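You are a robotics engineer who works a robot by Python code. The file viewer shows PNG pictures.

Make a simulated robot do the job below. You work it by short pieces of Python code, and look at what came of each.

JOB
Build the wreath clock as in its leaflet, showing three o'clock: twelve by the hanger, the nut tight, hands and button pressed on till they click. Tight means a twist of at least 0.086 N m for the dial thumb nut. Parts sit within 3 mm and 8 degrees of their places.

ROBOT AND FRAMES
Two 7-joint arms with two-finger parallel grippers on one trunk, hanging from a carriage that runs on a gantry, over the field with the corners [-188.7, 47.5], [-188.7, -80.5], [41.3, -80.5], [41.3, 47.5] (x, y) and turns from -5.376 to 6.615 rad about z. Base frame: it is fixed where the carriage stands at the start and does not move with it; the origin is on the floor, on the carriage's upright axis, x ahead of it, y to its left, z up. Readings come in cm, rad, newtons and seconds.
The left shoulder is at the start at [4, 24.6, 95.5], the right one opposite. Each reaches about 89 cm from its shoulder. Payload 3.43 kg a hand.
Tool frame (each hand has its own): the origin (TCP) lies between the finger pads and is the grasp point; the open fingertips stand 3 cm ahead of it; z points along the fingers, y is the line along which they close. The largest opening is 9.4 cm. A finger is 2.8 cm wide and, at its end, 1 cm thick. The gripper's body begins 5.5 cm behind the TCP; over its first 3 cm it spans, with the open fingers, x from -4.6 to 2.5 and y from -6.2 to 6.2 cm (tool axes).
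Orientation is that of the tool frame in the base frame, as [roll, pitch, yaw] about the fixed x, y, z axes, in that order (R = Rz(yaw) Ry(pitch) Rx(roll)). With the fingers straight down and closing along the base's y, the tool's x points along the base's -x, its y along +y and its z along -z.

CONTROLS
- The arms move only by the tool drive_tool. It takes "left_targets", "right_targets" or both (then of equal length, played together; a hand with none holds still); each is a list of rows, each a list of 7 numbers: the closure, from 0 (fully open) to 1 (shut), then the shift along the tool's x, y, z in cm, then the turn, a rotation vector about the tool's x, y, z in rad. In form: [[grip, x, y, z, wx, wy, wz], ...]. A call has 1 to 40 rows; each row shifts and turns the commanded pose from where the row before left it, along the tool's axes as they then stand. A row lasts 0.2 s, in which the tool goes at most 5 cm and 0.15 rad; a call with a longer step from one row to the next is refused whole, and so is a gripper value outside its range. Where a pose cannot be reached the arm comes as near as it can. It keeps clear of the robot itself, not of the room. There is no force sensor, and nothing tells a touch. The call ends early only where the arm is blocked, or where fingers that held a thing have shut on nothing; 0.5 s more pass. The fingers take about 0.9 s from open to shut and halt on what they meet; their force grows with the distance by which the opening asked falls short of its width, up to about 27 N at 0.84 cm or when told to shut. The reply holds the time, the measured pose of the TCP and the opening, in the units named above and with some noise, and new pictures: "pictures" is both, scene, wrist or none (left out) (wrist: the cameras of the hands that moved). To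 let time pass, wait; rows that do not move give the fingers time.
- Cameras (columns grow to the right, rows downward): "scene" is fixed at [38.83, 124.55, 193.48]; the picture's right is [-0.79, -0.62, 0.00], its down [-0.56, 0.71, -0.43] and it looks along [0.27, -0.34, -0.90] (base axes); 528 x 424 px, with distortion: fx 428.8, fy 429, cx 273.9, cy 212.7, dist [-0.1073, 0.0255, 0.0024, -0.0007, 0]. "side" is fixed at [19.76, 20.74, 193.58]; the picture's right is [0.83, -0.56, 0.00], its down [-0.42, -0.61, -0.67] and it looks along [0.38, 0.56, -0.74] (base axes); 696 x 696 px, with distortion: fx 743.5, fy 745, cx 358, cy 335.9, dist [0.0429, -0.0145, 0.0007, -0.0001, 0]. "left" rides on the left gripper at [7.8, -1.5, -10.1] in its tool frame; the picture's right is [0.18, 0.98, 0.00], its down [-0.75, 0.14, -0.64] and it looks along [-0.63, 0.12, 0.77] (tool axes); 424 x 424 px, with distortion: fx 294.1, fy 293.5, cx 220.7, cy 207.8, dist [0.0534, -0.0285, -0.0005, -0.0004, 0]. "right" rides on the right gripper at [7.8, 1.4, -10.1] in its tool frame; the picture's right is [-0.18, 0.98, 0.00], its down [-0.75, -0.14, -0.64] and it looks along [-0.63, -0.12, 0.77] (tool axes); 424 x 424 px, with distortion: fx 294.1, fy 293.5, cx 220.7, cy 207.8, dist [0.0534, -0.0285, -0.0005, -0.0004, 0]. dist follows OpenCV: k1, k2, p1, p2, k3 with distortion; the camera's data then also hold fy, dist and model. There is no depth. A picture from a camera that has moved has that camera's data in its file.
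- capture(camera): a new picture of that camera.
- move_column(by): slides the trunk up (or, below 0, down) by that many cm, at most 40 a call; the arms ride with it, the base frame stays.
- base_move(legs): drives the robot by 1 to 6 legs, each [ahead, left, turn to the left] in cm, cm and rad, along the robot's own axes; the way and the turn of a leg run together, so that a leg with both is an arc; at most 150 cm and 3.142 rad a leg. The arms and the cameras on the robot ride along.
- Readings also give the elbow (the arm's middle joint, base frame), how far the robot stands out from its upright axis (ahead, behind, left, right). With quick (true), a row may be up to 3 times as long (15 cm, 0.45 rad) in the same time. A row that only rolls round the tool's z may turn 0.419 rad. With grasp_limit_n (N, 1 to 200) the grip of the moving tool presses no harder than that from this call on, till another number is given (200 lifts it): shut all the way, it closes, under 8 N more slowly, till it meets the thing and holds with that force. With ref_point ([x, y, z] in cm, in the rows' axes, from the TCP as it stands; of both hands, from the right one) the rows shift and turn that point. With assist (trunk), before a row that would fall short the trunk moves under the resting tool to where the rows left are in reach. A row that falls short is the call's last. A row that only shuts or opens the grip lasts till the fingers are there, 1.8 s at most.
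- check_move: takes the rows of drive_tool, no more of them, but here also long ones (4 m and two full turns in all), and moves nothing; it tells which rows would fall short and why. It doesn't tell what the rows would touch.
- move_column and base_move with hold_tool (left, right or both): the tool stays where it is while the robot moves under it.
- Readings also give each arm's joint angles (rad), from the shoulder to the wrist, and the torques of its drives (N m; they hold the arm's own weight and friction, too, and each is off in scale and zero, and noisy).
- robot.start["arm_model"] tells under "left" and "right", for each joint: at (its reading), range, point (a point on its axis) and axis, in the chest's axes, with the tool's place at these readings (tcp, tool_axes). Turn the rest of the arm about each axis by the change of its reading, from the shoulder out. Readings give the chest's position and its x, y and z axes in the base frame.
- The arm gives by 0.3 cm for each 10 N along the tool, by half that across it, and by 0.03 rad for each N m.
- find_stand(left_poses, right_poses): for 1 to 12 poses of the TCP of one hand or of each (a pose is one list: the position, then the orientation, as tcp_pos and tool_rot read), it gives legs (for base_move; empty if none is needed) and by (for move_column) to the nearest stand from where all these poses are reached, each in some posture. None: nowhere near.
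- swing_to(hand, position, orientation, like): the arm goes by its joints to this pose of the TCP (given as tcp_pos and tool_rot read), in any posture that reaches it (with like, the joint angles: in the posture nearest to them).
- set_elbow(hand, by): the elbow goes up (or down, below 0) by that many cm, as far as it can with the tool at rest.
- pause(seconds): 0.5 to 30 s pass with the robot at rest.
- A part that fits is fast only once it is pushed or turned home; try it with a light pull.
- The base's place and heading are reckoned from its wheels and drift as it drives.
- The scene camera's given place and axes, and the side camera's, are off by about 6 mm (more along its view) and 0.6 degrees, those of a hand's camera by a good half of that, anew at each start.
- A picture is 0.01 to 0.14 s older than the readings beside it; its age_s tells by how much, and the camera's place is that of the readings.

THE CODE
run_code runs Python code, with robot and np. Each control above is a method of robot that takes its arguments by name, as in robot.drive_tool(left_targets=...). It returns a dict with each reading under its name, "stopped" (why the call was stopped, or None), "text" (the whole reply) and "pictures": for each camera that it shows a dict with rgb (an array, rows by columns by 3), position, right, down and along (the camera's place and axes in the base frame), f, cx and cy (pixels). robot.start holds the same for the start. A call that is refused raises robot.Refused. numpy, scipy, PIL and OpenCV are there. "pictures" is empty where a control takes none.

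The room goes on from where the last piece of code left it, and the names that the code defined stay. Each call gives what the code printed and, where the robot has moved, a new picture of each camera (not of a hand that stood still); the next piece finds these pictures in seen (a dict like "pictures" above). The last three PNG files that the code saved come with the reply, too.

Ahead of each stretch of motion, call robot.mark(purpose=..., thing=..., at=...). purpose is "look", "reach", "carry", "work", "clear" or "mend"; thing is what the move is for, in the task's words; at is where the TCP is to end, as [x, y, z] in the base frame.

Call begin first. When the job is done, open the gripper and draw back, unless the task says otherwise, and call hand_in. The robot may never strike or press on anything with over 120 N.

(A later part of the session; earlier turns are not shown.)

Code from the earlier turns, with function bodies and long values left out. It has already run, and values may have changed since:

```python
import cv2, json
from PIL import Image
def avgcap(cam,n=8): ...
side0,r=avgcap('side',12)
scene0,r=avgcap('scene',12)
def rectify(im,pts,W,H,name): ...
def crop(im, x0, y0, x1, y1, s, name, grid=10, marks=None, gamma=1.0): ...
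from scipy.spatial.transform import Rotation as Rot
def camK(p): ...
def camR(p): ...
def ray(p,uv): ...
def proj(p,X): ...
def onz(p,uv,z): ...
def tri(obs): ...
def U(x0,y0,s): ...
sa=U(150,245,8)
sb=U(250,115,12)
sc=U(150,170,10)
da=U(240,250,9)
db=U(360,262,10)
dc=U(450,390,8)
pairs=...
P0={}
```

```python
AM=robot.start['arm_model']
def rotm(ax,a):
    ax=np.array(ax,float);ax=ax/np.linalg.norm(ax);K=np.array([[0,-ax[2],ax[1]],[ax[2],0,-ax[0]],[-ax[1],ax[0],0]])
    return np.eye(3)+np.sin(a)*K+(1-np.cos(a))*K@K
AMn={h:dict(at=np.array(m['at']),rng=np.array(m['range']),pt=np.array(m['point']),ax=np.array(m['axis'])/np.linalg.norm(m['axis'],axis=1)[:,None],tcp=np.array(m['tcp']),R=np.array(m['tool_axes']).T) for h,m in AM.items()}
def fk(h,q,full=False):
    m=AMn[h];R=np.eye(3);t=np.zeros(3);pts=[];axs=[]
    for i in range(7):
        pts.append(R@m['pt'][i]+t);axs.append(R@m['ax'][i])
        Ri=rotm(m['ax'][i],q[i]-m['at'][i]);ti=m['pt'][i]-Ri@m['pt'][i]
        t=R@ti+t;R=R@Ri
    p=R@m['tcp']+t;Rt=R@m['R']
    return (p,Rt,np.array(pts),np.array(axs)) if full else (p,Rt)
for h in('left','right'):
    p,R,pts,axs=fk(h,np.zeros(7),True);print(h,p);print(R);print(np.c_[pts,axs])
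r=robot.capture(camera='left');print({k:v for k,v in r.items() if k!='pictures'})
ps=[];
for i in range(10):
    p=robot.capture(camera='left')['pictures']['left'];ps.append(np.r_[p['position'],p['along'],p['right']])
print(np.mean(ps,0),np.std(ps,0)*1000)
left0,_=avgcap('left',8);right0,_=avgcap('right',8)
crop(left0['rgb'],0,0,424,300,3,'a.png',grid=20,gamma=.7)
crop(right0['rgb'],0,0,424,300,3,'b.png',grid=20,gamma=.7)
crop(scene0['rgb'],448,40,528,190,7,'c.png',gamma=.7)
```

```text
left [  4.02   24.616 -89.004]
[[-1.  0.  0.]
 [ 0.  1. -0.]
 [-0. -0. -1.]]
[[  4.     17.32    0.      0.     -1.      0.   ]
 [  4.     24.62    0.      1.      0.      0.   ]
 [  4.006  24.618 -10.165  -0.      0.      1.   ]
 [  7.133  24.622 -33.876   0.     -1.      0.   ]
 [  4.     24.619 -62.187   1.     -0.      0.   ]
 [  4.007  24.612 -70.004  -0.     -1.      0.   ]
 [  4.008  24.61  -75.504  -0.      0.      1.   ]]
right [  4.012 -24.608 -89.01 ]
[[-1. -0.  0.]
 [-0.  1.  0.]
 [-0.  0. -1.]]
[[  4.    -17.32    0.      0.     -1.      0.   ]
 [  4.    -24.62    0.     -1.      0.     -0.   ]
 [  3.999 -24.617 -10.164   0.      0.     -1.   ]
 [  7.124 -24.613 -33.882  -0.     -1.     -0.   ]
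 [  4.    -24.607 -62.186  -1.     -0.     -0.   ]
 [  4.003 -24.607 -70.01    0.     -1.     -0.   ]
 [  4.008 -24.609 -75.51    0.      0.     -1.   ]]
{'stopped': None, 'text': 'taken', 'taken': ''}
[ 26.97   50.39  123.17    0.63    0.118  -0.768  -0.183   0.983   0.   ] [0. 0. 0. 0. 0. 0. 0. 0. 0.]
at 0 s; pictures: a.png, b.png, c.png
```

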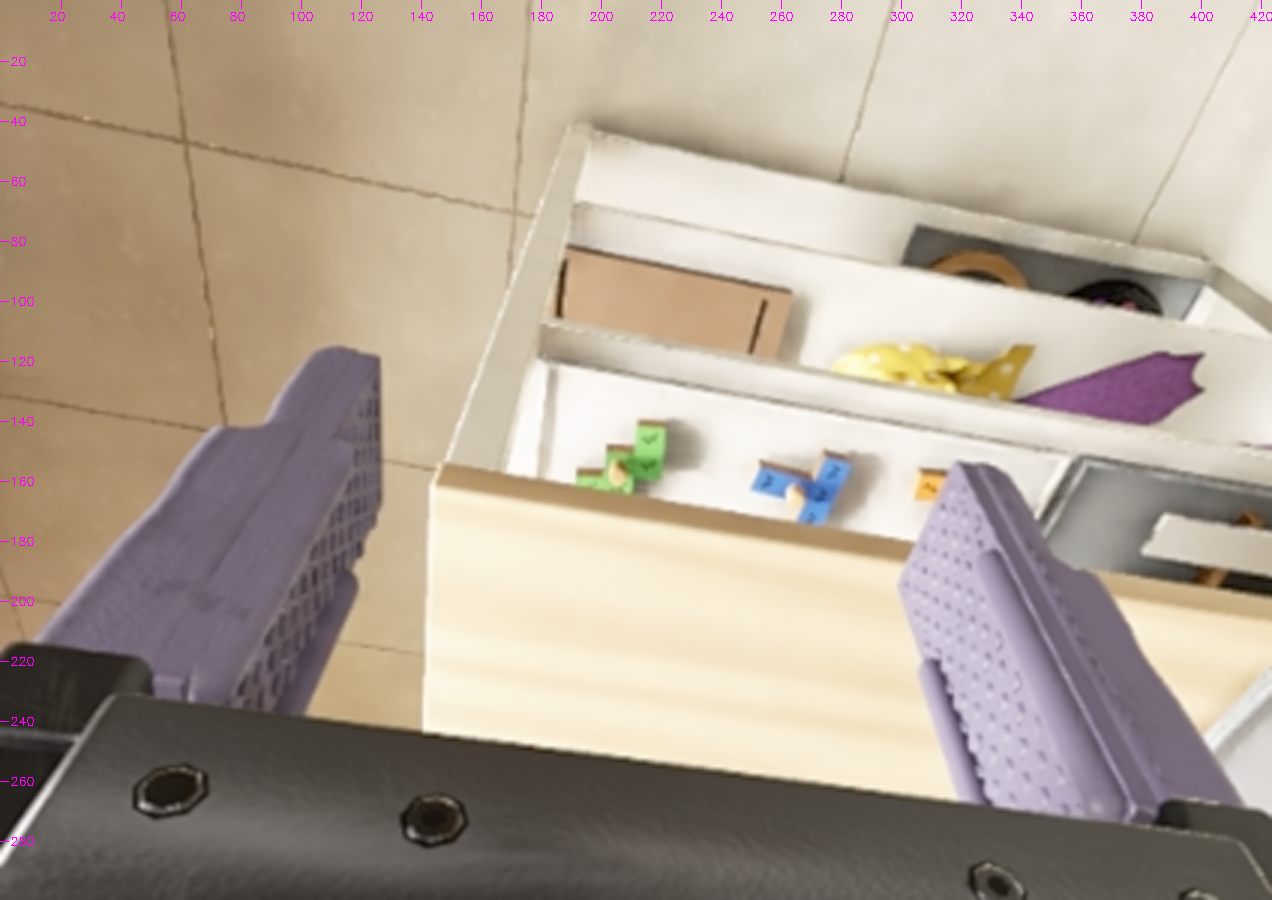

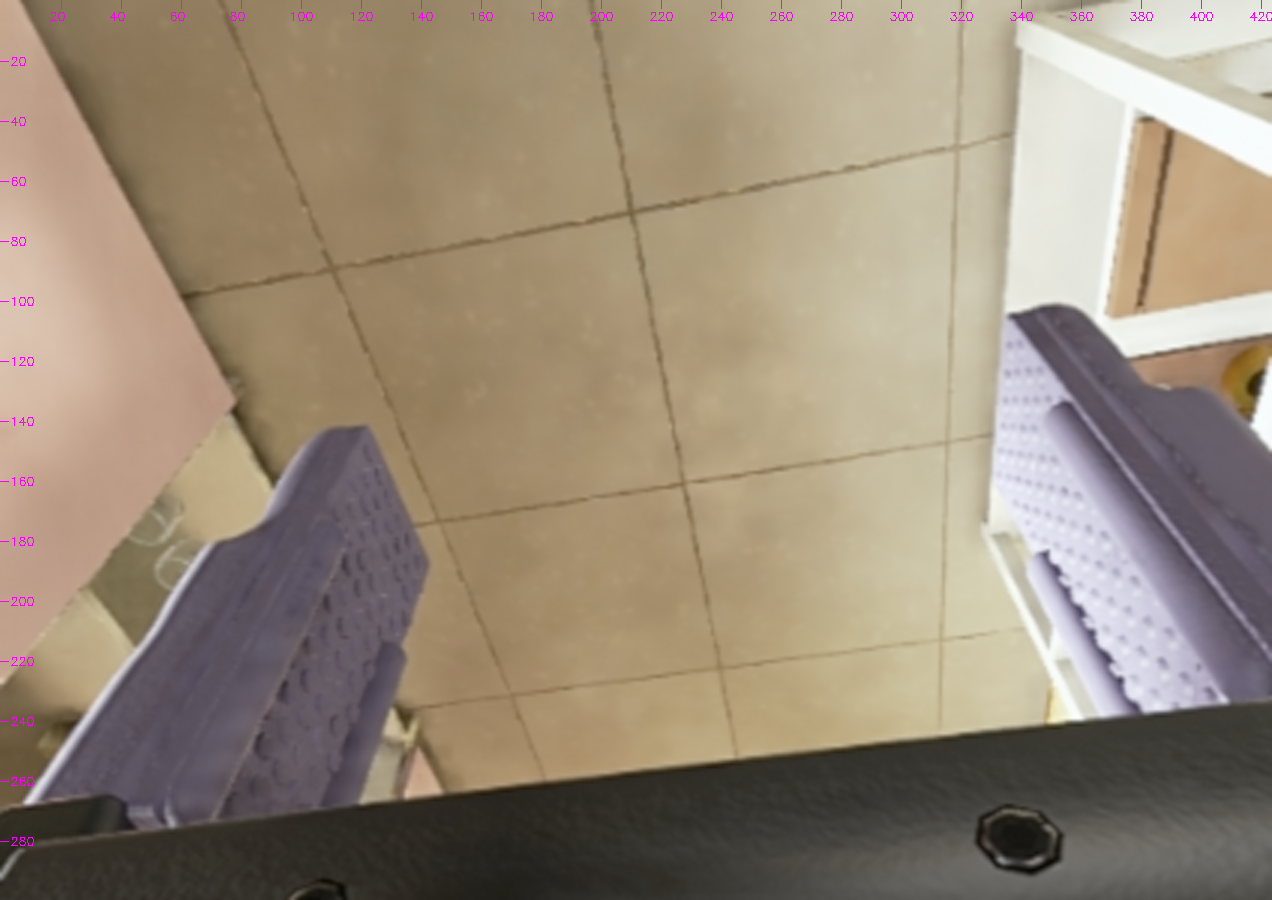

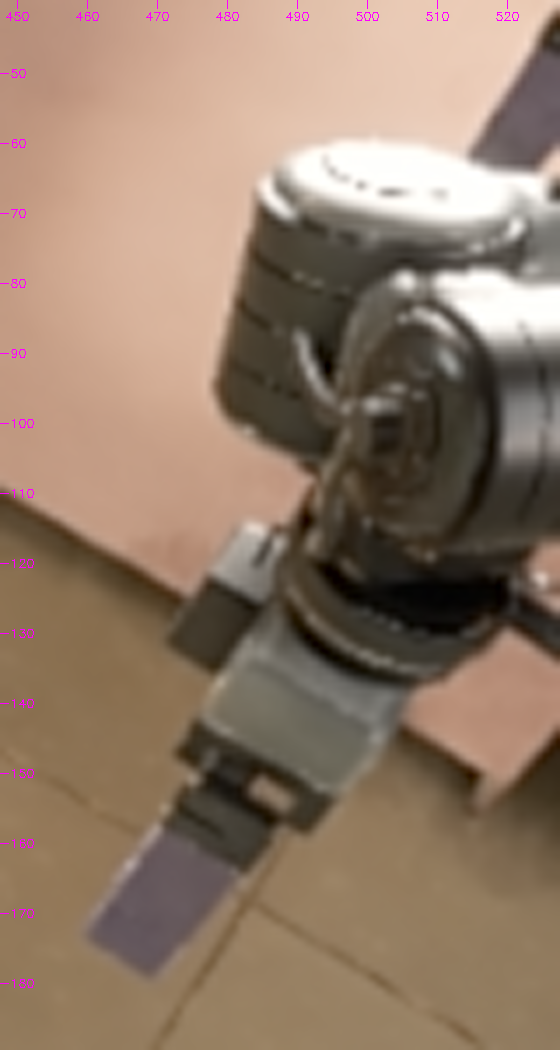

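```python
import time
def Rz(a): return rotm([0,0,1],a)
D=np.deg2rad
def Rdown(psi):  # tool x (camera side) points to base angle psi
    x=np.array([np.cos(psi),np.sin(psi),0]);z=np.array([0,0,-1.]);return np.array([x,np.cross(z,x),z]).T
def Rside(al,th,ydown=1):
    z=np.array([np.cos(al)*np.cos(th),np.sin(al)*np.cos(th),-np.sin(th)])
    up=np.array([np.cos(al)*np.sin(th),np.sin(al)*np.sin(th),np.cos(th)])
    y=-up*ydown;return np.array([np.cross(y,z),y,z]).T
Z={h:fk(h,np.zeros(7),True) for h in AMn}
def rotmb(ax,a):
    K=np.array([[0,-ax[2],ax[1]],[ax[2],0,-ax[0]],[-ax[1],ax[0],0]])
    return np.eye(3)+np.sin(a)[:,None,None]*K+(1-np.cos(a))[:,None,None]*(K@K)
def fkb(h,Q):
    p0,R0,pt,ax=Z[h];n=len(Q);R=np.tile(np.eye(3),(n,1,1));t=np.zeros((n,3));P=[];A=[]
    for i in range(7):
        P.append(R@pt[i]+t);A.append(R@ax[i]);Ri=rotmb(ax[i],Q[:,i]);ti=pt[i]-Ri@pt[i]
        t=np.einsum('nij,nj->ni',R,ti)+t;R=R@Ri
    return R@p0+t,R@R0,np.stack(P,1),np.stack(A,1)
def ikb(h,p,R,Q,it=60):
    rng=AMn[h]['rng'];Q=Q.copy()
    for k in range(it):
        pp,RR,P,A=fkb(h,Q)
        e=np.c_[(p-pp)/30,Rot.from_matrix(R@RR.transpose(0,2,1)).as_rotvec()]
        J=np.concatenate([np.cross(A,pp[:,None]-P)/30,A],2).transpose(0,2,1)
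        dq=np.einsum('nij,ni->nj',J,np.linalg.solve(J@J.transpose(0,2,1)+1e-3*np.eye(6),e[...,None])[...,0])
        dq*=np.minimum(1,0.4/np.maximum(1e-9,np.abs(dq).max(1)))[:,None]
        Q=np.clip(Q+dq,rng[:,0],rng[:,1])
    return Q,np.linalg.norm(e,axis=1),P
rs=np.random.RandomState(0)
def tochest(st,p,R):
    x,y,hd,z=st;M=Rz(hd).T;return M@(np.array(p,float)-[x,y,z]),M@R
def best(h,st,p,R,n=40,j7=True):
    rng=AMn[h]['rng'];pc,Rc=tochest(st,p,R)
    Q,e,P=ikb(h,pc,Rc,rs.uniform(rng[:,0],rng[:,1],(n,7)),40)
    mg=np.minimum(Q-rng[:,0],rng[:,1]-Q)[:,:7 if j7 else 6].min(1)
    ok=(e<2e-3)&(P[:,3,2]+st[3]>97)&(P[:,4,2]+st[3]>93)
    if not ok.any(): return -1,None
    i=np.argmax(np.where(ok,mg,-1));return mg[i],Q[i]
def dialpose(c,al,th,yd):
    R=Rside(al,th,yd);return np.array(c)-R[:,2]*11.0,R
t0=time.time()
for st in [(40,47,hd,z) for hd in(-0.2,0.1,0.4,0.7) for z in(105,115,125,135)]:
    o=[]
    for p,psi in [((71.5,123,90),170),((71.5,123,90),-10),((80,65.5,90),170),((80,65.5,90),-10),((61.7,114.6,90),180),((53,106,89),180)]:
        o.append(best('left',st,p,Rdown(D(psi)))[0])
    o.append(best('right',st,(91,63.7,89),Rdown(D(-10)))[0])
    o2=[]
    for al in(-60,-30,0):
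        o2.append(best('left',st,*dialpose((86.5,100.3,90),D(al),D(15),1),j7=False)[0])
        o2.append(best('left',st,*dialpose((80,65.5,89.5),D(al+123),D(9),1),j7=False)[0])
    print(st,np.round(o,2),np.round(o2,2))
print(time.time()-t0)
```

```text
(40, 47, -0.2, 105) [ 0.31  0.45  0.07  0.17  0.42  0.29 -1.  ] [ 0.47 -1.    0.14 -1.   -1.   -1.  ]
(40, 47, -0.2, 115) [ 0.53  0.52  0.03  0.17  0.37  0.11 -1.  ] [ 0.47 -1.    0.35 -1.    0.25 -1.  ]
(40, 47, -0.2, 125) [ 0.69  0.7   0.13  0.29  0.72  0.43 -1.  ] [ 0.4  -1.    0.21 -1.    0.46 -1.  ]
(40, 47, -0.2, 135) [ 0.89  0.75  0.35  0.25  0.68  0.59 -1.  ] [-1.   -1.    0.2  -1.    0.09 -1.  ]
(40, 47, 0.1, 105) [0.3  0.48 0.11 0.33 0.26 0.18 0.  ] [ 0.53 -1.    0.6  -1.    0.18 -1.  ]
(40, 47, 0.1, 115) [0.44 0.45 0.17 0.39 0.43 0.33 0.02] [ 0.53 -1.    0.74 -1.    0.14 -1.  ]
(40, 47, 0.1, 125) [0.2  0.42 0.18 0.4  0.57 0.43 0.05] [ 0.45 -1.    0.55 -1.    0.53 -1.  ]
(40, 47, 0.1, 135) [0.45 0.45 0.27 0.18 0.61 0.62 0.03] [-1.   -1.    0.97 -1.    0.65 -1.  ]
(40, 47, 0.4, 105) [0.05 0.15 0.32 0.45 0.29 0.32 0.  ] [ 0.43 -1.    0.87 -1.   -1.   -1.  ]
(40, 47, 0.4, 115) [0.09 0.11 0.17 0.39 0.41 0.32 0.16] [ 0.41 -1.    0.96 -1.    0.44 -1.  ]
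(40, 47, 0.4, 125) [0.41 0.28 0.42 0.11 0.25 0.55 0.39] [-1.   -1.    1.15 -1.    0.63 -1.  ]
(40, 47, 0.4, 135) [0.52 0.52 0.17 0.21 0.34 0.48 0.44] [-1.   -1.    1.03 -1.    0.91 -1.  ]
(40, 47, 0.7, 105) [-1.   -1.    0.    0.23  0.    0.15  0.04] [-1.   -1.    0.96 -1.    0.23 -1.  ]
(40, 47, 0.7, 115) [-1.   -1.    0.15  0.22  0.06  0.18  0.06] [-1.   -1.    0.79 -1.    0.67 -1.  ]
(40, 47, 0.7, 125) [-1.   -1.    0.13  0.05  0.24  0.26  0.32] [-1.   -1.    1.01 -1.    0.86 -1.  ]
(40, 47, 0.7, 135) [-1.   -1.    0.17  0.13  0.41  0.2   0.24] [-1.   -1.    0.57 -1.    1.12 -1.  ]
3.801957845687866
at 0 s; pictures: none, as the robot has not moved
```

```python
for st in [(41,47.3,hd,z) for hd in(0.3,0.5,0.7,0.9,1.1) for z in(105,112,120,128)]:
    o=[]
    for p,psi in [((71.5,123,90),170),((71.5,123,90),-10),((80,65.5,90),170),((80,65.5,90),-10),((61.7,114.6,90),180),((53,106,89),180)]:
        o.append(best('left',st,p,Rdown(D(psi)))[0])
    o.append(best('right',st,(91,63.7,89),Rdown(D(-10)))[0])
    o2=[]
    for al in(-10,10,30):
        o2.append(best('right',st,*dialpose((86.5,100.3,90),D(al),D(15),-1),j7=False)[0])
        o2.append(best('right',st,*dialpose((80,65.5,89.5),D(al+123),D(9),-1),j7=False)[0])
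    print(st,np.round(o,2),np.round(o2,2))
```

```text
(41, 47.3, 0.3, 105) [0.22 0.3  0.12 0.26 0.48 0.28 0.37] [-1.    0.52 -1.    0.89 -1.    0.42]
(41, 47.3, 0.3, 112) [0.21 0.17 0.25 0.38 0.42 0.35 0.38] [-1.    0.61 -1.    0.9  -1.    0.4 ]
(41, 47.3, 0.3, 120) [0.19 0.15 0.22 0.   0.41 0.4  0.21] [-1.    0.76 -1.    0.49 -1.    0.36]
(41, 47.3, 0.3, 128) [0.31 0.31 0.31 0.29 0.3  0.41 0.33] [-1.    0.94 -1.    0.75 -1.    0.21]
(41, 47.3, 0.5, 105) [0.   0.   0.   0.41 0.25 0.3  0.25] [-1.    0.21 -1.    0.71  0.12  0.4 ]
(41, 47.3, 0.5, 112) [0.03 0.18 0.33 0.38 0.18 0.43 0.25] [-1.    0.45 -1.    0.81  0.11  0.54]
(41, 47.3, 0.5, 120) [0.34 0.18 0.39 0.39 0.21 0.37 0.13] [-1.    0.61 -1.    0.69  0.06  0.49]
(41, 47.3, 0.5, 128) [0.4  0.41 0.15 0.39 0.28 0.24 0.36] [-1.    0.74 -1.    0.77 -1.    0.45]
(41, 47.3, 0.7, 105) [0.23 0.18 0.23 0.22 0.02 0.1  0.26] [-1.    0.21  0.01  0.54  0.27  0.62]
(41, 47.3, 0.7, 112) [0.29 0.31 0.24 0.01 0.12 0.28 0.26] [-1.    0.32 -1.    0.65  0.33  0.42]
(41, 47.3, 0.7, 120) [0.14 0.14 0.2  0.12 0.25 0.29 0.35] [-1.    0.46 -1.    0.76  0.29  0.58]
(41, 47.3, 0.7, 128) [-1.   -1.    0.11  0.15  0.34  0.36  0.33] [-1.    0.67 -1.    0.97  0.22  0.33]
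(41, 47.3, 0.9, 105) [-1.   -1.    0.    0.    0.01  0.11  0.22] [-1.    0.13 -1.    0.41  0.13  0.46]
(41, 47.3, 0.9, 112) [-1.   -1.    0.02  0.02  0.11  0.19  0.22] [-1.    0.21  0.02  0.5   0.19  0.47]
(41, 47.3, 0.9, 120) [-1.   -1.    0.    0.    0.18  0.31  0.29] [-1.    0.39  0.12  0.67  0.26  0.58]
(41, 47.3, 0.9, 128) [-1.   -1.    0.   -1.    0.35  0.38  0.38] [-1.    0.57  0.12  0.84  0.37  0.66]
(41, 47.3, 1.1, 105) [-1.  -1.  -1.  -1.  -1.   0.   0.3] [-1.    0.07 -1.    0.35  0.    0.6 ]
(41, 47.3, 1.1, 112) [-1.   -1.   -1.   -1.    0.08  0.33  0.3 ] [-1.    0.18 -1.    0.44  0.04  0.68]
(41, 47.3, 1.1, 120) [-1.   -1.   -1.   -1.    0.27  0.3   0.36] [ 0.06  0.33 -1.    0.56  0.14  0.66]
(41, 47.3, 1.1, 128) [-1.   -1.   -1.   -1.    0.26  0.39  0.32] [-1.    0.56  0.09  0.66  0.21  0.69]
at 0 s; pictures: none, as the robot has not moved
```

```python
t0=time.time()
for al in(45,60,80):
    res=[]
    for x in(41,28,15):
        for y in(47,35,22,10):
            for hd in(-0.4,0.1,0.6,1.1):
                for z in(112,124,136):
                    m,q=best('left',(x,y,hd,z),*dialpose((80,65.5,89.5),D(al),D(9),1),n=20,j7=False)
                    if m>0.15: res.append((round(np.hypot(x-41,y-47)),x,y,hd,z,round(m,2),np.round(q,2)))
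    res.sort(key=lambda r:(r[0],-r[5]));print(al)
    for r in res[:16]:print('  ',r)
print(time.time()-t0)
```

```text
45
   (12, 41, 35, 1.1, 136, np.float64(0.26), array([ 0.14, -0.1 , -1.59,  1.25,  1.21, -0.22,  1.83]))
   (25, 41, 22, 0.6, 136, np.float64(0.51), array([-0.18,  0.11, -0.75,  1.64,  0.93, -0.03,  1.66]))
   (25, 41, 22, 1.1, 112, np.float64(0.43), array([ 1.63,  0.06, -2.1 ,  2.01, -0.05, -1.58, -2.58]))
   (25, 41, 22, 1.1, 136, np.float64(0.29), array([-0.05, -0.11, -0.89,  1.38,  0.58,  0.02,  1.55]))
   (25, 41, 22, 1.1, 124, np.float64(0.22), array([ 1.53, -0.18, -2.31,  1.75, -0.55, -1.58, -1.88]))
   (25, 41, 22, -0.4, 136, np.float64(0.17), array([-0.84, -0.23,  0.07,  1.99,  0.99,  0.18,  1.88]))
   (26, 15, 47, 0.1, 136, np.float64(0.28), array([ 0.93, -0.12, -2.13,  0.8 ,  0.64, -1.73, -3.  ]))
   (28, 28, 22, 0.1, 136, np.float64(0.43), array([-0.16,  0.03, -0.36,  1.59,  1.04, -0.06,  1.68]))
   (28, 28, 22, 0.6, 112, np.float64(0.29), array([ 1.58,  0.32, -2.16,  1.91,  0.45, -1.72, -3.  ]))
   (28, 28, 22, 1.1, 112, np.float64(0.25), array([ 1.36, -0.15, -1.96,  1.51,  0.47, -1.35,  3.  ]))
   (28, 28, 22, 0.6, 136, np.float64(0.22), array([ 1.21, -0.11, -2.35,  1.18, -0.99, -1.5 , -1.35]))
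   (28, 28, 22, 0.6, 124, np.float64(0.21), array([ 1.45,  0.17, -2.36,  1.68,  0.38, -1.67, -2.72]))
   (29, 15, 35, 0.1, 136, np.float64(0.3), array([ 1.03,  0.16, -1.88,  1.08, -0.77, -1.71, -1.77]))
   (29, 15, 35, 0.6, 112, np.float64(0.28), array([ 1.34, -0.12, -1.84,  1.33,  0.16, -1.64, -3.  ]))
   (29, 15, 35, -0.4, 136, np.float64(0.25), array([-0.02, -0.12, -0.03,  1.45,  1.22,  0.  ,  1.65]))
   (29, 15, 35, 0.6, 124, np.float64(0.17), array([ 1.19, -0.23, -2.04,  1.05,  0.16, -1.52, -2.8 ]))
60
   (25, 41, 22, 0.1, 136, np.float64(0.19), array([-0.37, -0.22, -0.27,  1.71,  1.16,  0.18,  1.6 ]))
   (25, 41, 22, 0.6, 136, np.float64(0.17), array([-0.15, -0.23, -0.63,  1.42,  1.08,  0.15,  1.57]))
   (28, 28, 22, 0.6, 136, np.float64(0.31), array([ 0.99, -0.09, -2.25,  0.96,  0.68, -1.63, -3.  ]))
   (28, 28, 22, -0.4, 136, np.float64(0.19), array([-0.24, -0.17,  0.14,  1.68,  1.27,  0.01,  1.68]))
   (28, 28, 22, 0.6, 124, np.float64(0.18), array([ 1.21,  0.11, -1.95,  1.45, -0.12, -1.83, -2.52]))
   (29, 15, 35, 0.1, 136, np.float64(0.3), array([ 0.9 , -0.05, -1.94,  0.64,  0.6 , -1.71, -3.  ]))
   (36, 15, 22, 0.1, 136, np.float64(0.38), array([ 0.95,  0.26, -1.95,  0.89,  0.66, -1.63, -3.  ]))
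   (36, 15, 22, 0.6, 112, np.float64(0.3), array([ 1.3 , -0.1 , -1.74,  1.06,  0.12, -1.61, -3.  ]))
   (36, 15, 22, -0.4, 136, np.float64(0.28), array([ 0.13, -0.1 ,  0.27,  1.31,  1.19,  0.02,  1.66]))
   (36, 15, 22, 0.1, 124, np.float64(0.15), array([ 1.08,  0.49, -1.58,  1.38, -0.48, -1.86, -2.28]))
   (37, 41, 10, 1.1, 124, np.float64(0.26), array([ 1.35, -0.05, -2.3 ,  1.46,  0.59, -1.49, -3.  ]))
   (37, 41, 10, 1.1, 136, np.float64(0.26), array([ 0.94, -0.14, -2.3 ,  0.95,  0.9 , -1.19,  3.  ]))
   (37, 41, 10, 0.6, 136, np.float64(0.24), array([-0.08, -0.16, -0.35,  1.46,  0.8 ,  0.06,  1.54]))
   (39, 28, 10, 0.6, 136, np.float64(0.49), array([ 0.92,  0.08, -2.05,  0.85,  0.9 , -1.31,  3.  ]))
   (39, 28, 10, 0.6, 124, np.float64(0.4), array([ 1.3 ,  0.26, -2.15,  1.4 ,  0.55, -1.61, -3.  ]))
   (39, 28, 10, 0.6, 112, np.float64(0.32), array([ 1.37,  0.43, -1.76,  1.67, -0.17, -1.69, -2.7 ]))
80
   (26, 15, 47, -0.4, 136, np.float64(0.15), array([ 0.97, -0.25,  1.87,  0.19,  0.15,  1.71,  0.85]))
   (29, 15, 35, -0.4, 136, np.float64(0.22), array([ 1.  , -0.18,  1.6 ,  0.38,  1.17,  1.32,  1.75]))
   (36, 15, 22, -0.4, 136, np.float64(0.21), array([ 0.71, -0.16,  0.91,  0.74,  1.26,  0.58,  1.72]))
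   (36, 15, 22, 0.1, 124, np.float64(0.18), array([ 1.13, -0.01, -1.31,  0.44, -1.02, -1.83, -1.79]))
   (37, 41, 10, 1.1, 112, np.float64(0.15), array([ 1.21, -0.18, -1.54,  1.3 , -0.78, -1.85, -2.3 ]))
   (39, 28, 10, 0.6, 124, np.float64(0.25), array([ 1.14,  0.  , -1.87,  0.94,  0.39, -1.75, -3.  ]))
   (39, 28, 10, -0.4, 136, np.float64(0.23), array([ 0.12, -0.15,  0.58,  1.41,  1.23,  0.07,  1.64]))
   (45, 15, 10, -0.4, 136, np.float64(0.35), array([ 0.62, -0.06,  1.  ,  0.91,  0.99,  0.47,  1.53]))
   (45, 15, 10, 0.1, 124, np.float64(0.24), array([ 1.09,  0.39, -1.65,  0.88,  0.38, -1.76, -3.  ]))
7.161750555038452
at 0 s; pictures: none, as the robot has not moved
```

```python
def ikall(h,st,p,R,n=120,free7=False,it=60):
    rng=AMn[h]['rng'];old=rng[6].copy();rng[6]=[-9,9]
    pc,Rc=tochest(st,p,R);Q0=rs.uniform(rng[:,0],rng[:,1],(n,7));Q0[:,6]/=3
    try: Q,e,P=ikb(h,pc,Rc,Q0,it)
    finally: rng[6]=old
    Q[:,6]=(Q[:,6]+np.pi)%(2*np.pi)-np.pi
    mg=np.minimum(Q-rng[:,0],rng[:,1]-Q)[:,:6 if free7 else 7].min(1)
    ok=(e<2e-3)&(P[:,3,2]+st[3]>98)&(P[:,4,2]+st[3]>93)&(mg>=0)
    i=np.argsort(-mg[ok]);return Q[ok][i],mg[ok][i],P[ok][i]
def bm(*a,**k):
    Q,m,P=ikall(*a,**k);return round(float(m[0]),2) if len(m) else -1
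t0=time.time()
for st in [(41,47.3,hd,z) for hd in(0.0,0.3,0.6,0.9,1.2) for z in(112,124,136)]:
    print(st)
    print('  R pick',[(al,bm('right',st,*dialpose((86.5,100.3,90),D(al),D(15),-1),free7=True)) for al in(-15,0,10,20)],
      'place',[(al,bm('right',st,*dialpose((80,65.5,89.5),D(al),D(9),-1),free7=True)) for al in(40,70,100,124,134)])
    print('  L pick',[(al,bm('left',st,*dialpose((86.5,100.3,90),D(al),D(15),-1),free7=True)) for al in(-120,-100,-80,-60,-30)],
      'place',[(al,bm('left',st,*dialpose((80,65.5,89.5),D(al),D(9),-1),free7=True)) for al in(-40,-20,4,24,44)])
print(time.time()-t0)
```

```text
(41, 47.3, 0.0, 112)
  R pick [(-15, -1), (0, -1), (10, -1), (20, -1)] place [(40, 0.18), (70, 0.21), (100, 0.63), (124, 0.78), (134, 0.6)]
  L pick [(-120, -1), (-100, -1), (-80, 0.0), (-60, 0.54), (-30, 0.57)] place [(-40, -1), (-20, -1), (4, -1), (24, -1), (44, -1)]
(41, 47.3, 0.0, 124)
  R pick [(-15, -1), (0, -1), (10, -1), (20, -1)] place [(40, 0.08), (70, 0.47), (100, 0.88), (124, 0.65), (134, 0.45)]
  L pick [(-120, -1), (-100, -1), (-80, -1), (-60, 0.49), (-30, 0.55)] place [(-40, 0.25), (-20, 0.14), (4, 0.15), (24, 0.27), (44, -1)]
(41, 47.3, 0.0, 136)
  R pick [(-15, -1), (0, -1), (10, -1), (20, -1)] place [(40, 0.73), (70, 0.82), (100, 0.83), (124, 0.4), (134, -1)]
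  L pick [(-120, -1), (-100, -1), (-80, -1), (-60, -1), (-30, 0.64)] place [(-40, 0.64), (-20, 0.54), (4, 0.52), (24, 0.32), (44, 0.03)]
(41, 47.3, 0.3, 112)
  R pick [(-15, -1), (0, -1), (10, -1), (20, -1)] place [(40, 0.03), (70, -1), (100, 0.38), (124, 0.83), (134, 0.89)]
  L pick [(-120, -1), (-100, -1), (-80, -1), (-60, 0.51), (-30, 0.85)] place [(-40, 0.08), (-20, -1), (4, -1), (24, -1), (44, -1)]
(41, 47.3, 0.3, 124)
  R pick [(-15, -1), (0, -1), (10, -1), (20, -1)] place [(40, 0.3), (70, 0.33), (100, 0.65), (124, 0.96), (134, 0.82)]
  L pick [(-120, -1), (-100, -1), (-80, -1), (-60, 0.41), (-30, 1.03)] place [(-40, 0.35), (-20, 0.22), (4, 0.19), (24, 0.18), (44, 0.0)]
(41, 47.3, 0.3, 136)
  R pick [(-15, -1), (0, -1), (10, -1), (20, -1)] place [(40, 0.71), (70, 0.7), (100, 0.99), (124, 0.88), (134, 0.62)]
  L pick [(-120, -1), (-100, -1), (-80, -1), (-60, -1), (-30, 1.12)] place [(-40, 0.72), (-20, 0.6), (4, 0.61), (24, 0.45), (44, 0.09)]
(41, 47.3, 0.6, 112)
  R pick [(-15, -1), (0, -1), (10, -1), (20, 0.05)] place [(40, -1), (70, -1), (100, 0.2), (124, 0.57), (134, 0.74)]
  L pick [(-120, -1), (-100, -1), (-80, -1), (-60, -1), (-30, 1.07)] place [(-40, 0.25), (-20, 0.04), (4, 0.02), (24, -1), (44, -1)]
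(41, 47.3, 0.6, 124)
  R pick [(-15, -1), (0, -1), (10, -1), (20, -1)] place [(40, 0.22), (70, 0.21), (100, 0.46), (124, 0.81), (134, 0.96)]
  L pick [(-120, -1), (-100, -1), (-80, -1), (-60, -1), (-30, 1.19)] place [(-40, 0.52), (-20, 0.34), (4, 0.27), (24, 0.07), (44, 0.0)]
(41, 47.3, 0.6, 136)
  R pick [(-15, -1), (0, -1), (10, -1), (20, -1)] place [(40, 0.63), (70, 0.59), (100, 0.82), (124, 1.03), (134, 0.84)]
  L pick [(-120, -1), (-100, -1), (-80, -1), (-60, -1), (-30, 0.79)] place [(-40, 0.87), (-20, 0.71), (4, 0.69), (24, 0.5), (44, 0.12)]
(41, 47.3, 0.9, 112)
  R pick [(-15, -1), (0, 0.03), (10, 0.02), (20, 0.09)] place [(40, -1), (70, -1), (100, 0.06), (124, 0.38), (134, 0.54)]
  L pick [(-120, -1), (-100, -1), (-80, -1), (-60, -1), (-30, 0.95)] place [(-40, 0.48), (-20, 0.23), (4, 0.15), (24, 0.09), (44, -1)]
(41, 47.3, 0.9, 124)
  R pick [(-15, -1), (0, -1), (10, 0.19), (20, 0.22)] place [(40, 0.17), (70, 0.13), (100, 0.35), (124, 0.64), (134, 0.76)]
  L pick [(-120, -1), (-100, -1), (-80, -1), (-60, -1), (-30, 0.76)] place [(-40, 0.73), (-20, 0.49), (4, 0.0), (24, 0.1), (44, 0.05)]
(41, 47.3, 0.9, 136)
  R pick [(-15, -1), (0, -1), (10, -1), (20, 0.19)] place [(40, 0.38), (70, 0.52), (100, 0.71), (124, 0.97), (134, 0.92)]
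  L pick [(-120, -1), (-100, -1), (-80, -1), (-60, -1), (-30, -1)] place [(-40, 0.9), (-20, 0.84), (4, 0.78), (24, 0.51), (44, 0.14)]
(41, 47.3, 1.2, 112)
  R pick [(-15, -1), (0, -1), (10, -1), (20, -1)] place [(40, -1), (70, -1), (100, 0.01), (124, 0.31), (134, 0.43)]
  L pick [(-120, -1), (-100, -1), (-80, -1), (-60, -1), (-30, -1)] place [(-40, 0.72), (-20, 0.42), (4, -1), (24, 0.09), (44, -1)]
(41, 47.3, 1.2, 124)
  R pick [(-15, -1), (0, 0.0), (10, -1), (20, 0.02)] place [(40, 0.15), (70, 0.12), (100, 0.24), (124, 0.56), (134, 0.66)]
  L pick [(-120, -1), (-100, -1), (-80, -1), (-60, -1), (-30, -1)] place [(-40, 0.69), (-20, 0.66), (4, -1), (24, 0.18), (44, 0.11)]
(41, 47.3, 1.2, 136)
  R pick [(-15, -1), (0, 0.15), (10, 0.24), (20, 0.21)] place [(40, 0.3), (70, 0.31), (100, 0.4), (124, 0.63), (134, 0.91)]
  L pick [(-120, -1), (-100, -1), (-80, -1), (-60, -1), (-30, -1)] place [(-40, 0.56), (-20, 0.72), (4, 0.69), (24, 0.48), (44, 0.14)]
15.036704778671265
at 0 s; pictures: none, as the robot has not moved
```

```python
def fams(h,st,p,R,free7=False,n=300):
    Q,m,P=ikall(h,st,p,R,n=n,free7=free7);out=[]
    for q,mm,pp in zip(Q,m,P):
        if all(np.abs(q-o[0])[:6].max()>1.0 for o in out): out.append((q,mm,Rz(st[2])@pp[3]+[st[0],st[1],st[3]]))
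    for q,mm,e in out[:5]: print('     ',np.round(q,2),round(mm,2),np.round(e))
st=(41,47.3,0.35,134)
for nm,p,psi in [('mv',(71.5,123,90),170),('case',(80,65.5,90),170),('nut',(61.7,114.6,90),180),('button',(53,106,89),180)]:
    print(nm);fams('left',st,p,Rdown(D(psi)),True)
print('hanger');fams('right',st,(91,63.7,89),Rdown(D(-10)),True)
print('place');fams('right',st,*dialpose((80,65.5,89.5),D(130),D(9),-1),True)
for hd in(1.0,1.2,1.4,1.6):
  for al in (0,8):
    print('pick',hd,al);fams('right',(41,47.3,hd,134),*dialpose((86.5,100.3,90),D(al),D(15),-1),True)
```

```text
mv
      [ 0.75  0.55  0.42  0.6  -0.75 -1.46 -0.45] 0.55 [ 50.  97. 115.]
      [ 0.81  0.39  0.42  0.62  0.72 -1.48 -1.8 ] 0.53 [ 54.  93. 115.]
      [ 1.32  0.64 -2.28  0.32 -0.99  0.7   1.03] 0.28 [ 56.  98. 125.]
      [1.36 0.56 2.55 0.38 0.96 0.68 2.93] 0.01 [ 55.  99. 126.]
case
      [ 1.56  0.16 -2.12  1.62 -1.02 -0.04  2.5 ] 0.44 [ 67.  86. 132.]
      [ 0.15 -0.08 -0.48  1.71 -0.02 -1.88 -0.02] 0.13 [ 45.  70. 101.]
      [ 0.36  0.08 -0.9   1.62  1.01 -1.97 -0.64] 0.04 [ 49.  77. 103.]
      [ 0.14 -0.36 -0.07  1.62 -1.03 -1.98  0.59] 0.03 [ 47.  63. 103.]
nut
      [1.53 0.14 2.11 1.37 1.04 0.06 2.83] 0.43 [ 65.  90. 131.]
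      [ 1.43  1.23 -1.97  1.36 -1.04  0.06  1.38] 0.42 [ 39. 106. 131.]
      [ 0.26  0.21  0.65  1.49  0.03 -1.82 -1.05] 0.18 [ 43.  84. 103.]
      [ 0.73  1.2  -0.94  1.28 -1.32 -0.21  1.19] 0.15 [ 36. 104. 124.]
      [ 0.43  0.16  0.99  1.37 -1.02 -1.9  -0.32] 0.11 [ 48.  85. 105.]
button
      [ 1.35  1.5  -1.96  1.83 -0.98 -0.16  1.5 ] 0.48 [ 29. 105. 132.]
      [ 0.41  1.49 -0.95  1.82 -1.06 -0.2   1.47] 0.41 [ 28. 105. 130.]
      [ 1.5  -0.01  2.11  1.82  1.06 -0.2   2.58] 0.4 [ 67.  86. 130.]
      [-0.92  1.94  0.02  1.87 -0.62 -0.02  1.69] 0.23 [ 36. 105. 139.]
      [-0.04  0.02  0.71  1.89  0.14 -1.88 -1.19] 0.13 [ 36.  75. 100.]
hanger
      [ 1.47  0.01 -2.09  1.12 -1.06  0.13  0.12] 0.41 [ 84.  39. 129.]
      [ 0.44 -0.17 -0.52  1.26  0.47 -1.75 -2.54] 0.23 [ 66.  38. 105.]
      [ 0.43 -0.23 -0.24  1.24 -0.58 -1.75 -1.73] 0.18 [ 66.  39. 105.]
place
      [ 1.02  0.49 -1.68  1.01 -0.63  1.18  1.92] 0.83 [ 83.  22. 117.]
      [ 1.13  0.49 -2.13  1.06  0.38  1.19  2.69] 0.43 [ 84.  22. 119.]
pick 1.0 0
pick 1.0 8
      [ 0.96 -0.31 -1.74  0.49  0.01 -1.64 -2.62] 0.09 [ 66.  66. 115.]
pick 1.2 0
      [ 0.93 -0.18 -1.66  0.47  0.41 -1.79 -2.92] 0.22 [ 66.  70. 114.]
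      [ 1.01 -0.28 -1.46  0.28 -0.6  -1.7  -2.05] 0.12 [ 64.  72. 117.]
pick 1.2 8
      [ 0.88 -0.17 -1.86  0.48  1.12 -1.76  2.74] 0.23 [ 66.  68. 112.]
      [ 0.99 -0.16 -1.41  0.52 -1.09 -1.78 -1.63] 0.23 [ 68.  71. 116.]
      [ 0.96  0.05 -1.62  0.91 -0.07 -1.87 -2.52] 0.14 [ 74.  68. 114.]
pick 1.4 0
      [ 0.84 -0.18 -1.66  0.16  1.31 -1.75  2.57] 0.13 [ 61.  72. 112.]
      [ 0.85 -0.35  1.84  0.1  -1.3   1.38 -0.57] 0.05 [ 61.  72. 112.]
      [ 1.06 -0.21 -1.37  0.08 -1.29 -1.62 -1.36] 0.04 [ 61.  77. 119.]
pick 1.4 8
      [ 0.92  0.34 -1.59  1.18  0.1  -2.01 -2.6 ] 0.0 [ 79.  71. 114.]
pick 1.6 0
pick 1.6 8
      [ 0.42 -0.39  0.21  1.1   1.44  0.18  1.6 ] 0.02 [ 53.  67. 106.]
at 0 s; pictures: none, as the robot has not moved
```

```python
def pickpose(al,th,yd,c=(86.5,100.3,88.4),rad=8.0):
    R=Rside(al,th,yd);tip=np.array(c)-rad*np.array([np.cos(al),np.sin(al),0]);return tip-3*R[:,2],R
for th in(27,):
  for st in [(41,47.3,hd,z) for hd in(-0.3,0.0,0.3,0.6,0.8,1.0,1.2) for z in(122,130,138)]:
    print(st,'R',[(al,bm('right',st,*pickpose(D(al),D(th),1),free7=True)) for al in(-30,-15,0,10)] if st[2]>.5 else '',
      'L',[(al,bm('left',st,*pickpose(D(al),D(th),1),free7=True)) for al in(-100,-80,-60,-45)] if st[2]<.7 else '')
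```

```text
(41, 47.3, -0.3, 122) R  L [(-100, -1), (-80, 0.16), (-60, 0.29), (-45, 0.37)]
(41, 47.3, -0.3, 130) R  L [(-100, -1), (-80, -1), (-60, 0.51), (-45, 0.15)]
(41, 47.3, -0.3, 138) R  L [(-100, -1), (-80, -1), (-60, -1), (-45, 0.55)]
(41, 47.3, 0.0, 122) R  L [(-100, -1), (-80, -1), (-60, 0.67), (-45, 0.89)]
(41, 47.3, 0.0, 130) R  L [(-100, -1), (-80, -1), (-60, 0.61), (-45, 1.0)]
(41, 47.3, 0.0, 138) R  L [(-100, -1), (-80, -1), (-60, -1), (-45, 0.85)]
(41, 47.3, 0.3, 122) R  L [(-100, -1), (-80, -1), (-60, 0.56), (-45, 1.02)]
(41, 47.3, 0.3, 130) R  L [(-100, -1), (-80, -1), (-60, -1), (-45, 0.95)]
(41, 47.3, 0.3, 138) R  L [(-100, -1), (-80, -1), (-60, -1), (-45, 0.57)]
(41, 47.3, 0.6, 122) R [(-30, -1), (-15, -1), (0, -1), (10, -1)] L [(-100, -1), (-80, -1), (-60, -1), (-45, 0.76)]
(41, 47.3, 0.6, 130) R [(-30, -1), (-15, -1), (0, -1), (10, -1)] L [(-100, -1), (-80, -1), (-60, -1), (-45, 0.44)]
(41, 47.3, 0.6, 138) R [(-30, -1), (-15, -1), (0, -1), (10, -1)] L [(-100, -1), (-80, -1), (-60, -1), (-45, -1)]
(41, 47.3, 0.8, 122) R [(-30, -1), (-15, -1), (0, -1), (10, 0.08)] L 
(41, 47.3, 0.8, 130) R [(-30, -1), (-15, -1), (0, -1), (10, -1)] L 
(41, 47.3, 0.8, 138) R [(-30, -1), (-15, -1), (0, -1), (10, -1)] L 
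(41, 47.3, 1.0, 122) R [(-30, -1), (-15, -1), (0, 0.17), (10, 0.16)] L 
(41, 47.3, 1.0, 130) R [(-30, -1), (-15, -1), (0, -1), (10, 0.28)] L 
(41, 47.3, 1.0, 138) R [(-30, -1), (-15, -1), (0, -1), (10, -1)] L 
(41, 47.3, 1.2, 122) R [(-30, -1), (-15, 0.13), (0, -1), (10, 0.02)] L 
(41, 47.3, 1.2, 130) R [(-30, -1), (-15, -1), (0, 0.25), (10, 0.17)] L 
(41, 47.3, 1.2, 138) R [(-30, -1), (-15, -1), (0, -1), (10, 0.39)] L
at 0 s; pictures: none, as the robot has not moved
```

```python
LOG=[];state={k:v for k,v in robot.start.items() if k not in('pictures','arm_model')}
def rpy2R(r): return Rot.from_euler('xyz',r).as_matrix()
def R2rpy(R): return Rot.from_matrix(R).as_euler('xyz')
def meas(h): return np.array(state[h+'_tcp_pos'],float),rpy2R(state[h+'_tool_rot'])
CMD={h:meas(h) for h in('left','right')};GR={'left':0.,'right':0.}
def upd(r,tag='',show=('left','right')):
    state.update({k:v for k,v in r.items() if k!='pictures'});LOG.append((tag,dict(state)))
    print(tag,'t',r.get('t'),'stopped:',r['stopped'])
    for h in show:
        if h+'_tcp_pos' in r: print('  ',h,r[h+'_tcp_pos'],r[h+'_tool_rot'],'w',r[h+'_width'],'q',r.get(h+'_joint angles'),'tau',r.get(h+'_joint torques'))
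    return r
def stand():
    x,y,hd=state['robot x, y, heading'];return (x,y,hd,state['chest position'][2])
def leg_to(x,y,hd):
    x0,y0,h0=state['robot x, y, heading'];th=hd-h0;d=(Rz(h0).T@[x-x0,y-y0,0])[:2]
    if abs(th)>1e-6:
        V=np.array([[np.sin(th),-(1-np.cos(th))],[1-np.cos(th),np.sin(th)]])/th;d=np.linalg.solve(V,d)
    return [float(d[0]),float(d[1]),float(th)]
st=(41,47.2,0.15,128)
for nm,p,psi in [('mvpre',(70,119,106),170),('mv',(71.5,123,90),170),('casepre',(80,65.5,100),-10),('case',(80,65.5,90),-10)]:
    print(nm);fams('left',st,p,Rdown(D(psi)))
robot.mark(purpose='reach',thing='clock movement',at=[71.5,123,89.5])
r=upd(robot.move_column(by=32.5),'col');print(r['text'])
r=upd(robot.base_move(legs=[leg_to(41,47.2,0.15)]),'base');print(r['text'])
```

```text
mvpre
      [2.17 0.39 2.07 1.43 0.89 0.63 2.48] 0.5 [ 65.  91. 144.]
      [-0.44  2.11 -0.14  1.41 -1.02  0.58  1.34] 0.45 [ 47. 103. 142.]
      [-0.64  2.55 -0.7   1.52  0.05  0.78  1.98] 0.01 [ 56.  95. 148.]
      [ 2.58  0.68  2.57  1.52 -0.22  0.78  1.81] 0.0 [ 53.  97. 148.]
mv
      [ 1.64  1.2  -2.21  0.91 -1.1   0.36  1.04] 0.35 [ 51. 105. 127.]
      [1.69 0.6  2.27 0.99 0.94 0.48 2.68] 0.29 [ 64.  97. 129.]
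      [ 0.46  0.5   0.76  1.15  0.03 -1.82 -1.23] 0.19 [ 53.  92. 103.]
      [ 0.63  0.63  0.36  0.81  1.28 -1.82 -2.27] 0.19 [ 56.  95. 108.]
      [ 0.63  0.61  1.    0.84 -1.24 -1.83 -0.19] 0.18 [ 55.  96. 108.]
casepre
      [ 2.    0.45 -2.14  2.05 -1.07  0.18 -0.36] 0.4 [ 69.  89. 140.]
case
      [ 1.63  0.47 -2.03  1.9  -1.15 -0.08 -0.49] 0.32 [ 70.  90. 129.]
col t 4.4 stopped: None
   left [34.71, 51.85, 145.47] [3.141, 0.001, 3.141] w 9.4 q [2.655, -0.045, 2.155, 1.274, -1.466, 1.998, 0.766] tau [14.28, -5.22, -5.69, -5.56, -0.29, -0.38, -0.15]
   right [38.59, 6.63, 143.47] [-3.141, 0.0, 3.141] w 9.41 q [2.559, -0.089, -2.201, 1.08, 1.44, 1.986, -0.836] tau [14.38, 7.09, 4.06, -7.1, -0.08, -0.2, -0.1]
t: 4.4
left_tcp_pos: [34.71, 51.85, 145.47]
left_tool_rot: [3.141, 0.001, 3.141]
left_width: 9.4
left_joint angles: [2.655, -0.045, 2.155, 1.274, -1.466, 1.998, 0.766]
left_joint torques: [14.28, -5.22, -5.69, -5.56, -0.29, -0.38, -0.15]
left_elbow: [21.2, 25.41, 157.1]
right_tcp_pos: [38.59, 6.63, 143.47]
right_tool_rot: [-3.141, 0.0, 3.141]
right_width: 9.41
right_joint angles: [2.559, -0.089, -2.201, 1.08, 1.44, 1.986, -0.836]
right_joint torques: [14.38, 7.09, 4.06, -7.1, -0.08, -0.2, -0.1]
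right_elbow: [24.06, -18.77, 155.37]
trunk travel left (down, up): [-67.3, 10.8]
robot x, y, heading: [0.18, 0.15, -0.001]
stands out: [49.6, 9.4, 58.1, 31.1]
chest position: [-0.04, -0.13, 128.01]
chest axes: [[1.0, 0.0, 0.0], [0.0, 1.0, 0.0], [0.0, 0.0, 1.0]]
base t 10.6 stopped: stopped in leg 1: the robot was blocked (the scanner: something stands in the base's way); the commanded pose is now the measured one
   left [48.36, 71.76, 145.55] [3.14, -0.001, -3.083] w 9.4 q [2.655, -0.047, 2.154, 1.272, -1.459, 1.998, 0.771] tau [14.17, -5.73, -6.13, -5.48, -0.3, -0.26, -0.17]
   right [54.95, 26.67, 143.5] [-3.141, 0.0, -3.082] w 9.41 q [2.559, -0.089, -2.199, 1.079, 1.436, 1.988, -0.84] tau [14.38, 7.46, 3.95, -7.07, -0.02, -0.18, -0.04]
t: 10.6
left_tcp_pos: [48.36, 71.76, 145.55]
left_tool_rot: [3.14, -0.001, -3.083]
left_width: 9.4
left_joint angles: [2.655, -0.047, 2.154, 1.272, -1.459, 1.998, 0.771]
left_joint torques: [14.17, -5.73, -6.13, -5.48, -0.3, -0.26, -0.17]
left_elbow: [36.71, 44.92, 157.33]
right_tcp_pos: [54.95, 26.67, 143.5]
right_tool_rot: [-3.141, 0.0, -3.082]
right_width: 9.41
right_joint angles: [2.559, -0.089, -2.199, 1.079, 1.436, 1.988, -0.84]
right_joint torques: [14.38, 7.46, 3.95, -7.07, -0.02, -0.18, -0.04]
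right_elbow: [42.04, 0.41, 154.98]
trunk travel left (down, up): [-67.3, 10.8]
robot x, y, heading: [16.73, 17.72, 0.06]
stands out: [49.6, 9.4, 58.1, 31.1]
chest position: [16.9, 17.83, 128.0]
chest axes: [[0.9982, 0.0593, 0.0], [-0.0593, 0.9982, 0.0], [0.0, 0.0, 1.0]]
stopped in leg 1: the robot was blocked (the scanner: something stands in the base's way); the commanded pose is now the measured one
at 11 s; pictures: scene, right, left, side
```

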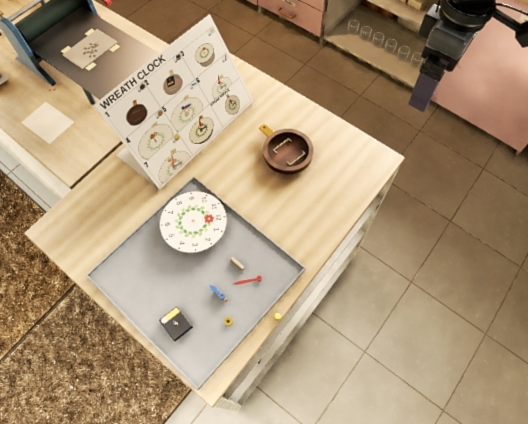

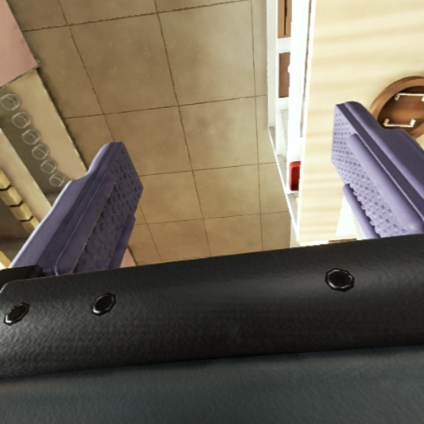

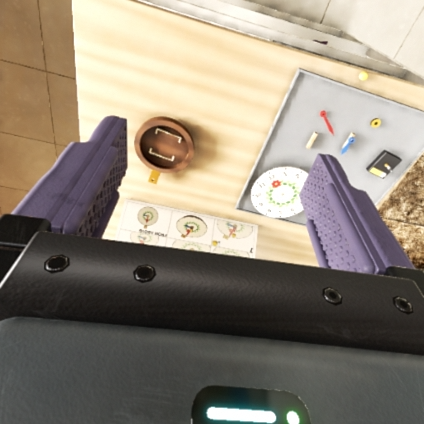

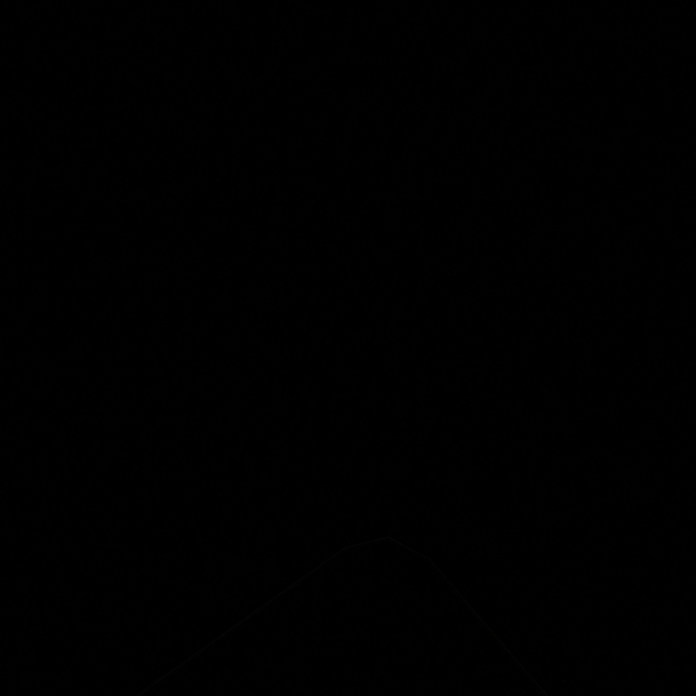

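```python
PICS={}
def snap(name,cam,n=6):
    p,_=avgcap(cam,n);p['cam']=cam;p['state']=dict(state);PICS[name]=p;return p
left0['cam']='left';left0['state']={k:v for k,v in robot.start.items() if k not in('pictures','arm_model')};PICS['L0']=left0
right0['cam']='right';right0['state']=left0['state'];PICS['R0']=right0
snap('L1','left');snap('R1','right');snap('S1','scene')
def PZ(p,R): return [float(v) for v in np.r_[p,R2rpy(R)]]
def fs(**k):
    try: print(robot.find_stand(**k)['text'])
    except robot.Refused as e: print('refused',e)
fs(left_poses=[PZ((71.5,123,90),Rdown(D(170)))])
fs(left_poses=[PZ((80,65.5,90),Rdown(D(170)))])
fs(left_poses=[PZ((71.5,123,90),Rdown(D(170))),PZ((80,65.5,90),Rdown(D(-10)))])
fs(left_poses=[PZ((85,125,90),Rdown(D(170)))])
fs(left_poses=[PZ((110,72,90),Rdown(D(170)))])
fs(right_poses=[PZ(*pickpose(D(8),D(27),1))])
fs(right_poses=[PZ((80,65.5,90),Rdown(D(170)))])
```

```text
legs: None
by: None
legs: [[-0.48, 29.38, 0.0], [0.0, 0.0, -0.524]]
by: 0.0
legs: None
by: None
legs: None
by: None
legs: None
by: None
legs: [[-0.48, 29.38, 0.0], [0.0, 0.0, 1.571]]
by: 0.0
legs: [[-0.48, 29.38, 0.0], [0.0, 0.0, 1.047]]
by: 0.0
at 11 s; pictures: scene, side
```

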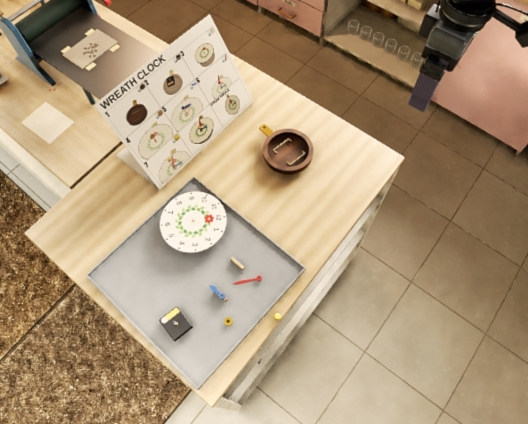

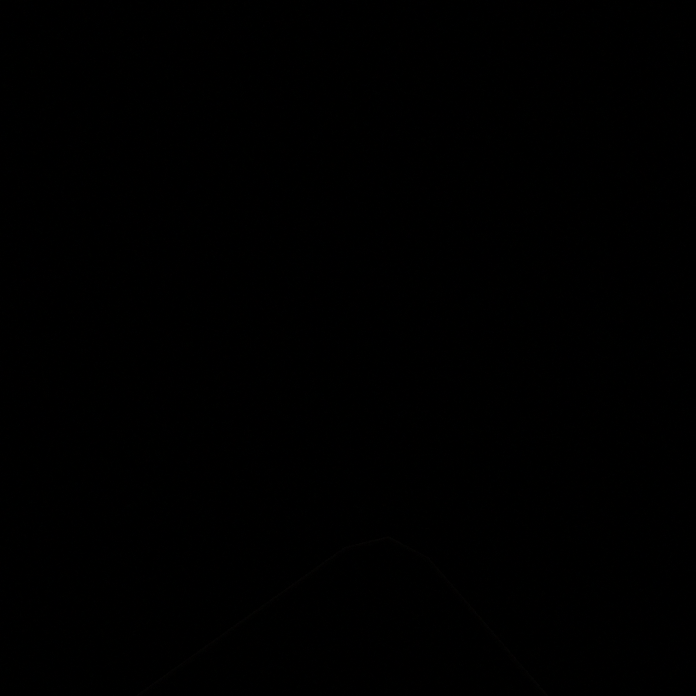

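```python
def fs2(**k):
    try:
        r=robot.find_stand(**k)
    except robot.Refused as e: return 'refused '+str(e)
    if r['legs'] is None: return None
    x,y,hd=state['robot x, y, heading']
    for a,l,t in r['legs']:
        d=Rz(hd)@[a,l,0];x+=d[0];y+=d[1];hd+=t
    return round(float(x),1),round(float(y),1),round(hd,2),r['by']
for p in [(100,-60,110),(100,-30,110),(100,0,110),(95,20,110),(100,40,110),(90,60,110),(90,80,110),(80,100,110),(70,110,110),(62,114,90),(53,106,90),(67,111,90),(71,123,110),(30,130,110),(-150,0,110),(80,-130,110)]:
    print(p,fs2(left_poses=[PZ(p,Rdown(D(180)))]),fs2(right_poses=[PZ(p,Rdown(D(180)))]))
crop(PICS['L1']['rgb'],120,40,424,270,4,'a.png',grid=20)
```

```text
(100, -60, 110) (13.7, -57.6, -1.51, 0.0) (13.3, -50.1, 1.11, 0.0)
(100, -30, 110) (11.9, -27.6, -1.51, 0.0) (11.5, -20.2, 1.11, 0.0)
(100, 0, 110) (10.1, 2.3, -1.51, 0.0) (9.7, 9.8, 1.11, 0.0)
(95, 20, 110) (9.7, 9.8, -0.99, 0.0) (14.5, 47.0, 1.11, 0.0)
(100, 40, 110) (14.5, 47.0, -1.51, 0.0) (14.5, 47.0, 1.11, 0.0)
(90, 60, 110) (12.2, 47.0, -0.99, 0.0) (14.5, 47.0, 1.11, 0.0)
(90, 80, 110) (12.2, 47.0, -0.99, 0.0) (14.5, 47.0, 1.63, 0.0)
(80, 100, 110) (14.5, 47.0, -0.46, 0.0) (14.5, 47.0, 1.63, 0.0)
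(70, 110, 110) (14.5, 47.0, -0.46, 0.0) (14.5, 47.0, 1.63, 0.0)
(62, 114, 90) (14.5, 47.0, -0.2, -20.0) (14.5, 47.0, 1.63, -20.0)
(53, 106, 90) (14.5, 47.0, 0.06, 0.0) (14.5, 47.0, 1.63, -10.0)
(67, 111, 90) (14.5, 47.0, -0.46, -20.0) (14.5, 47.0, 1.63, -20.0)
(71, 123, 110) None None
(30, 130, 110) (14.5, 47.0, 0.06, 0.0) None
(-150, 0, 110) (-71.8, -10.1, 1.11, 0.0) (-104.4, 33.0, 0.06, 0.0)
(80, -130, 110) (15.1, -80.1, -1.51, 0.0) (15.1, -80.1, 0.32, 0.0)
at 11 s; pictures: scene, side, a.png
```

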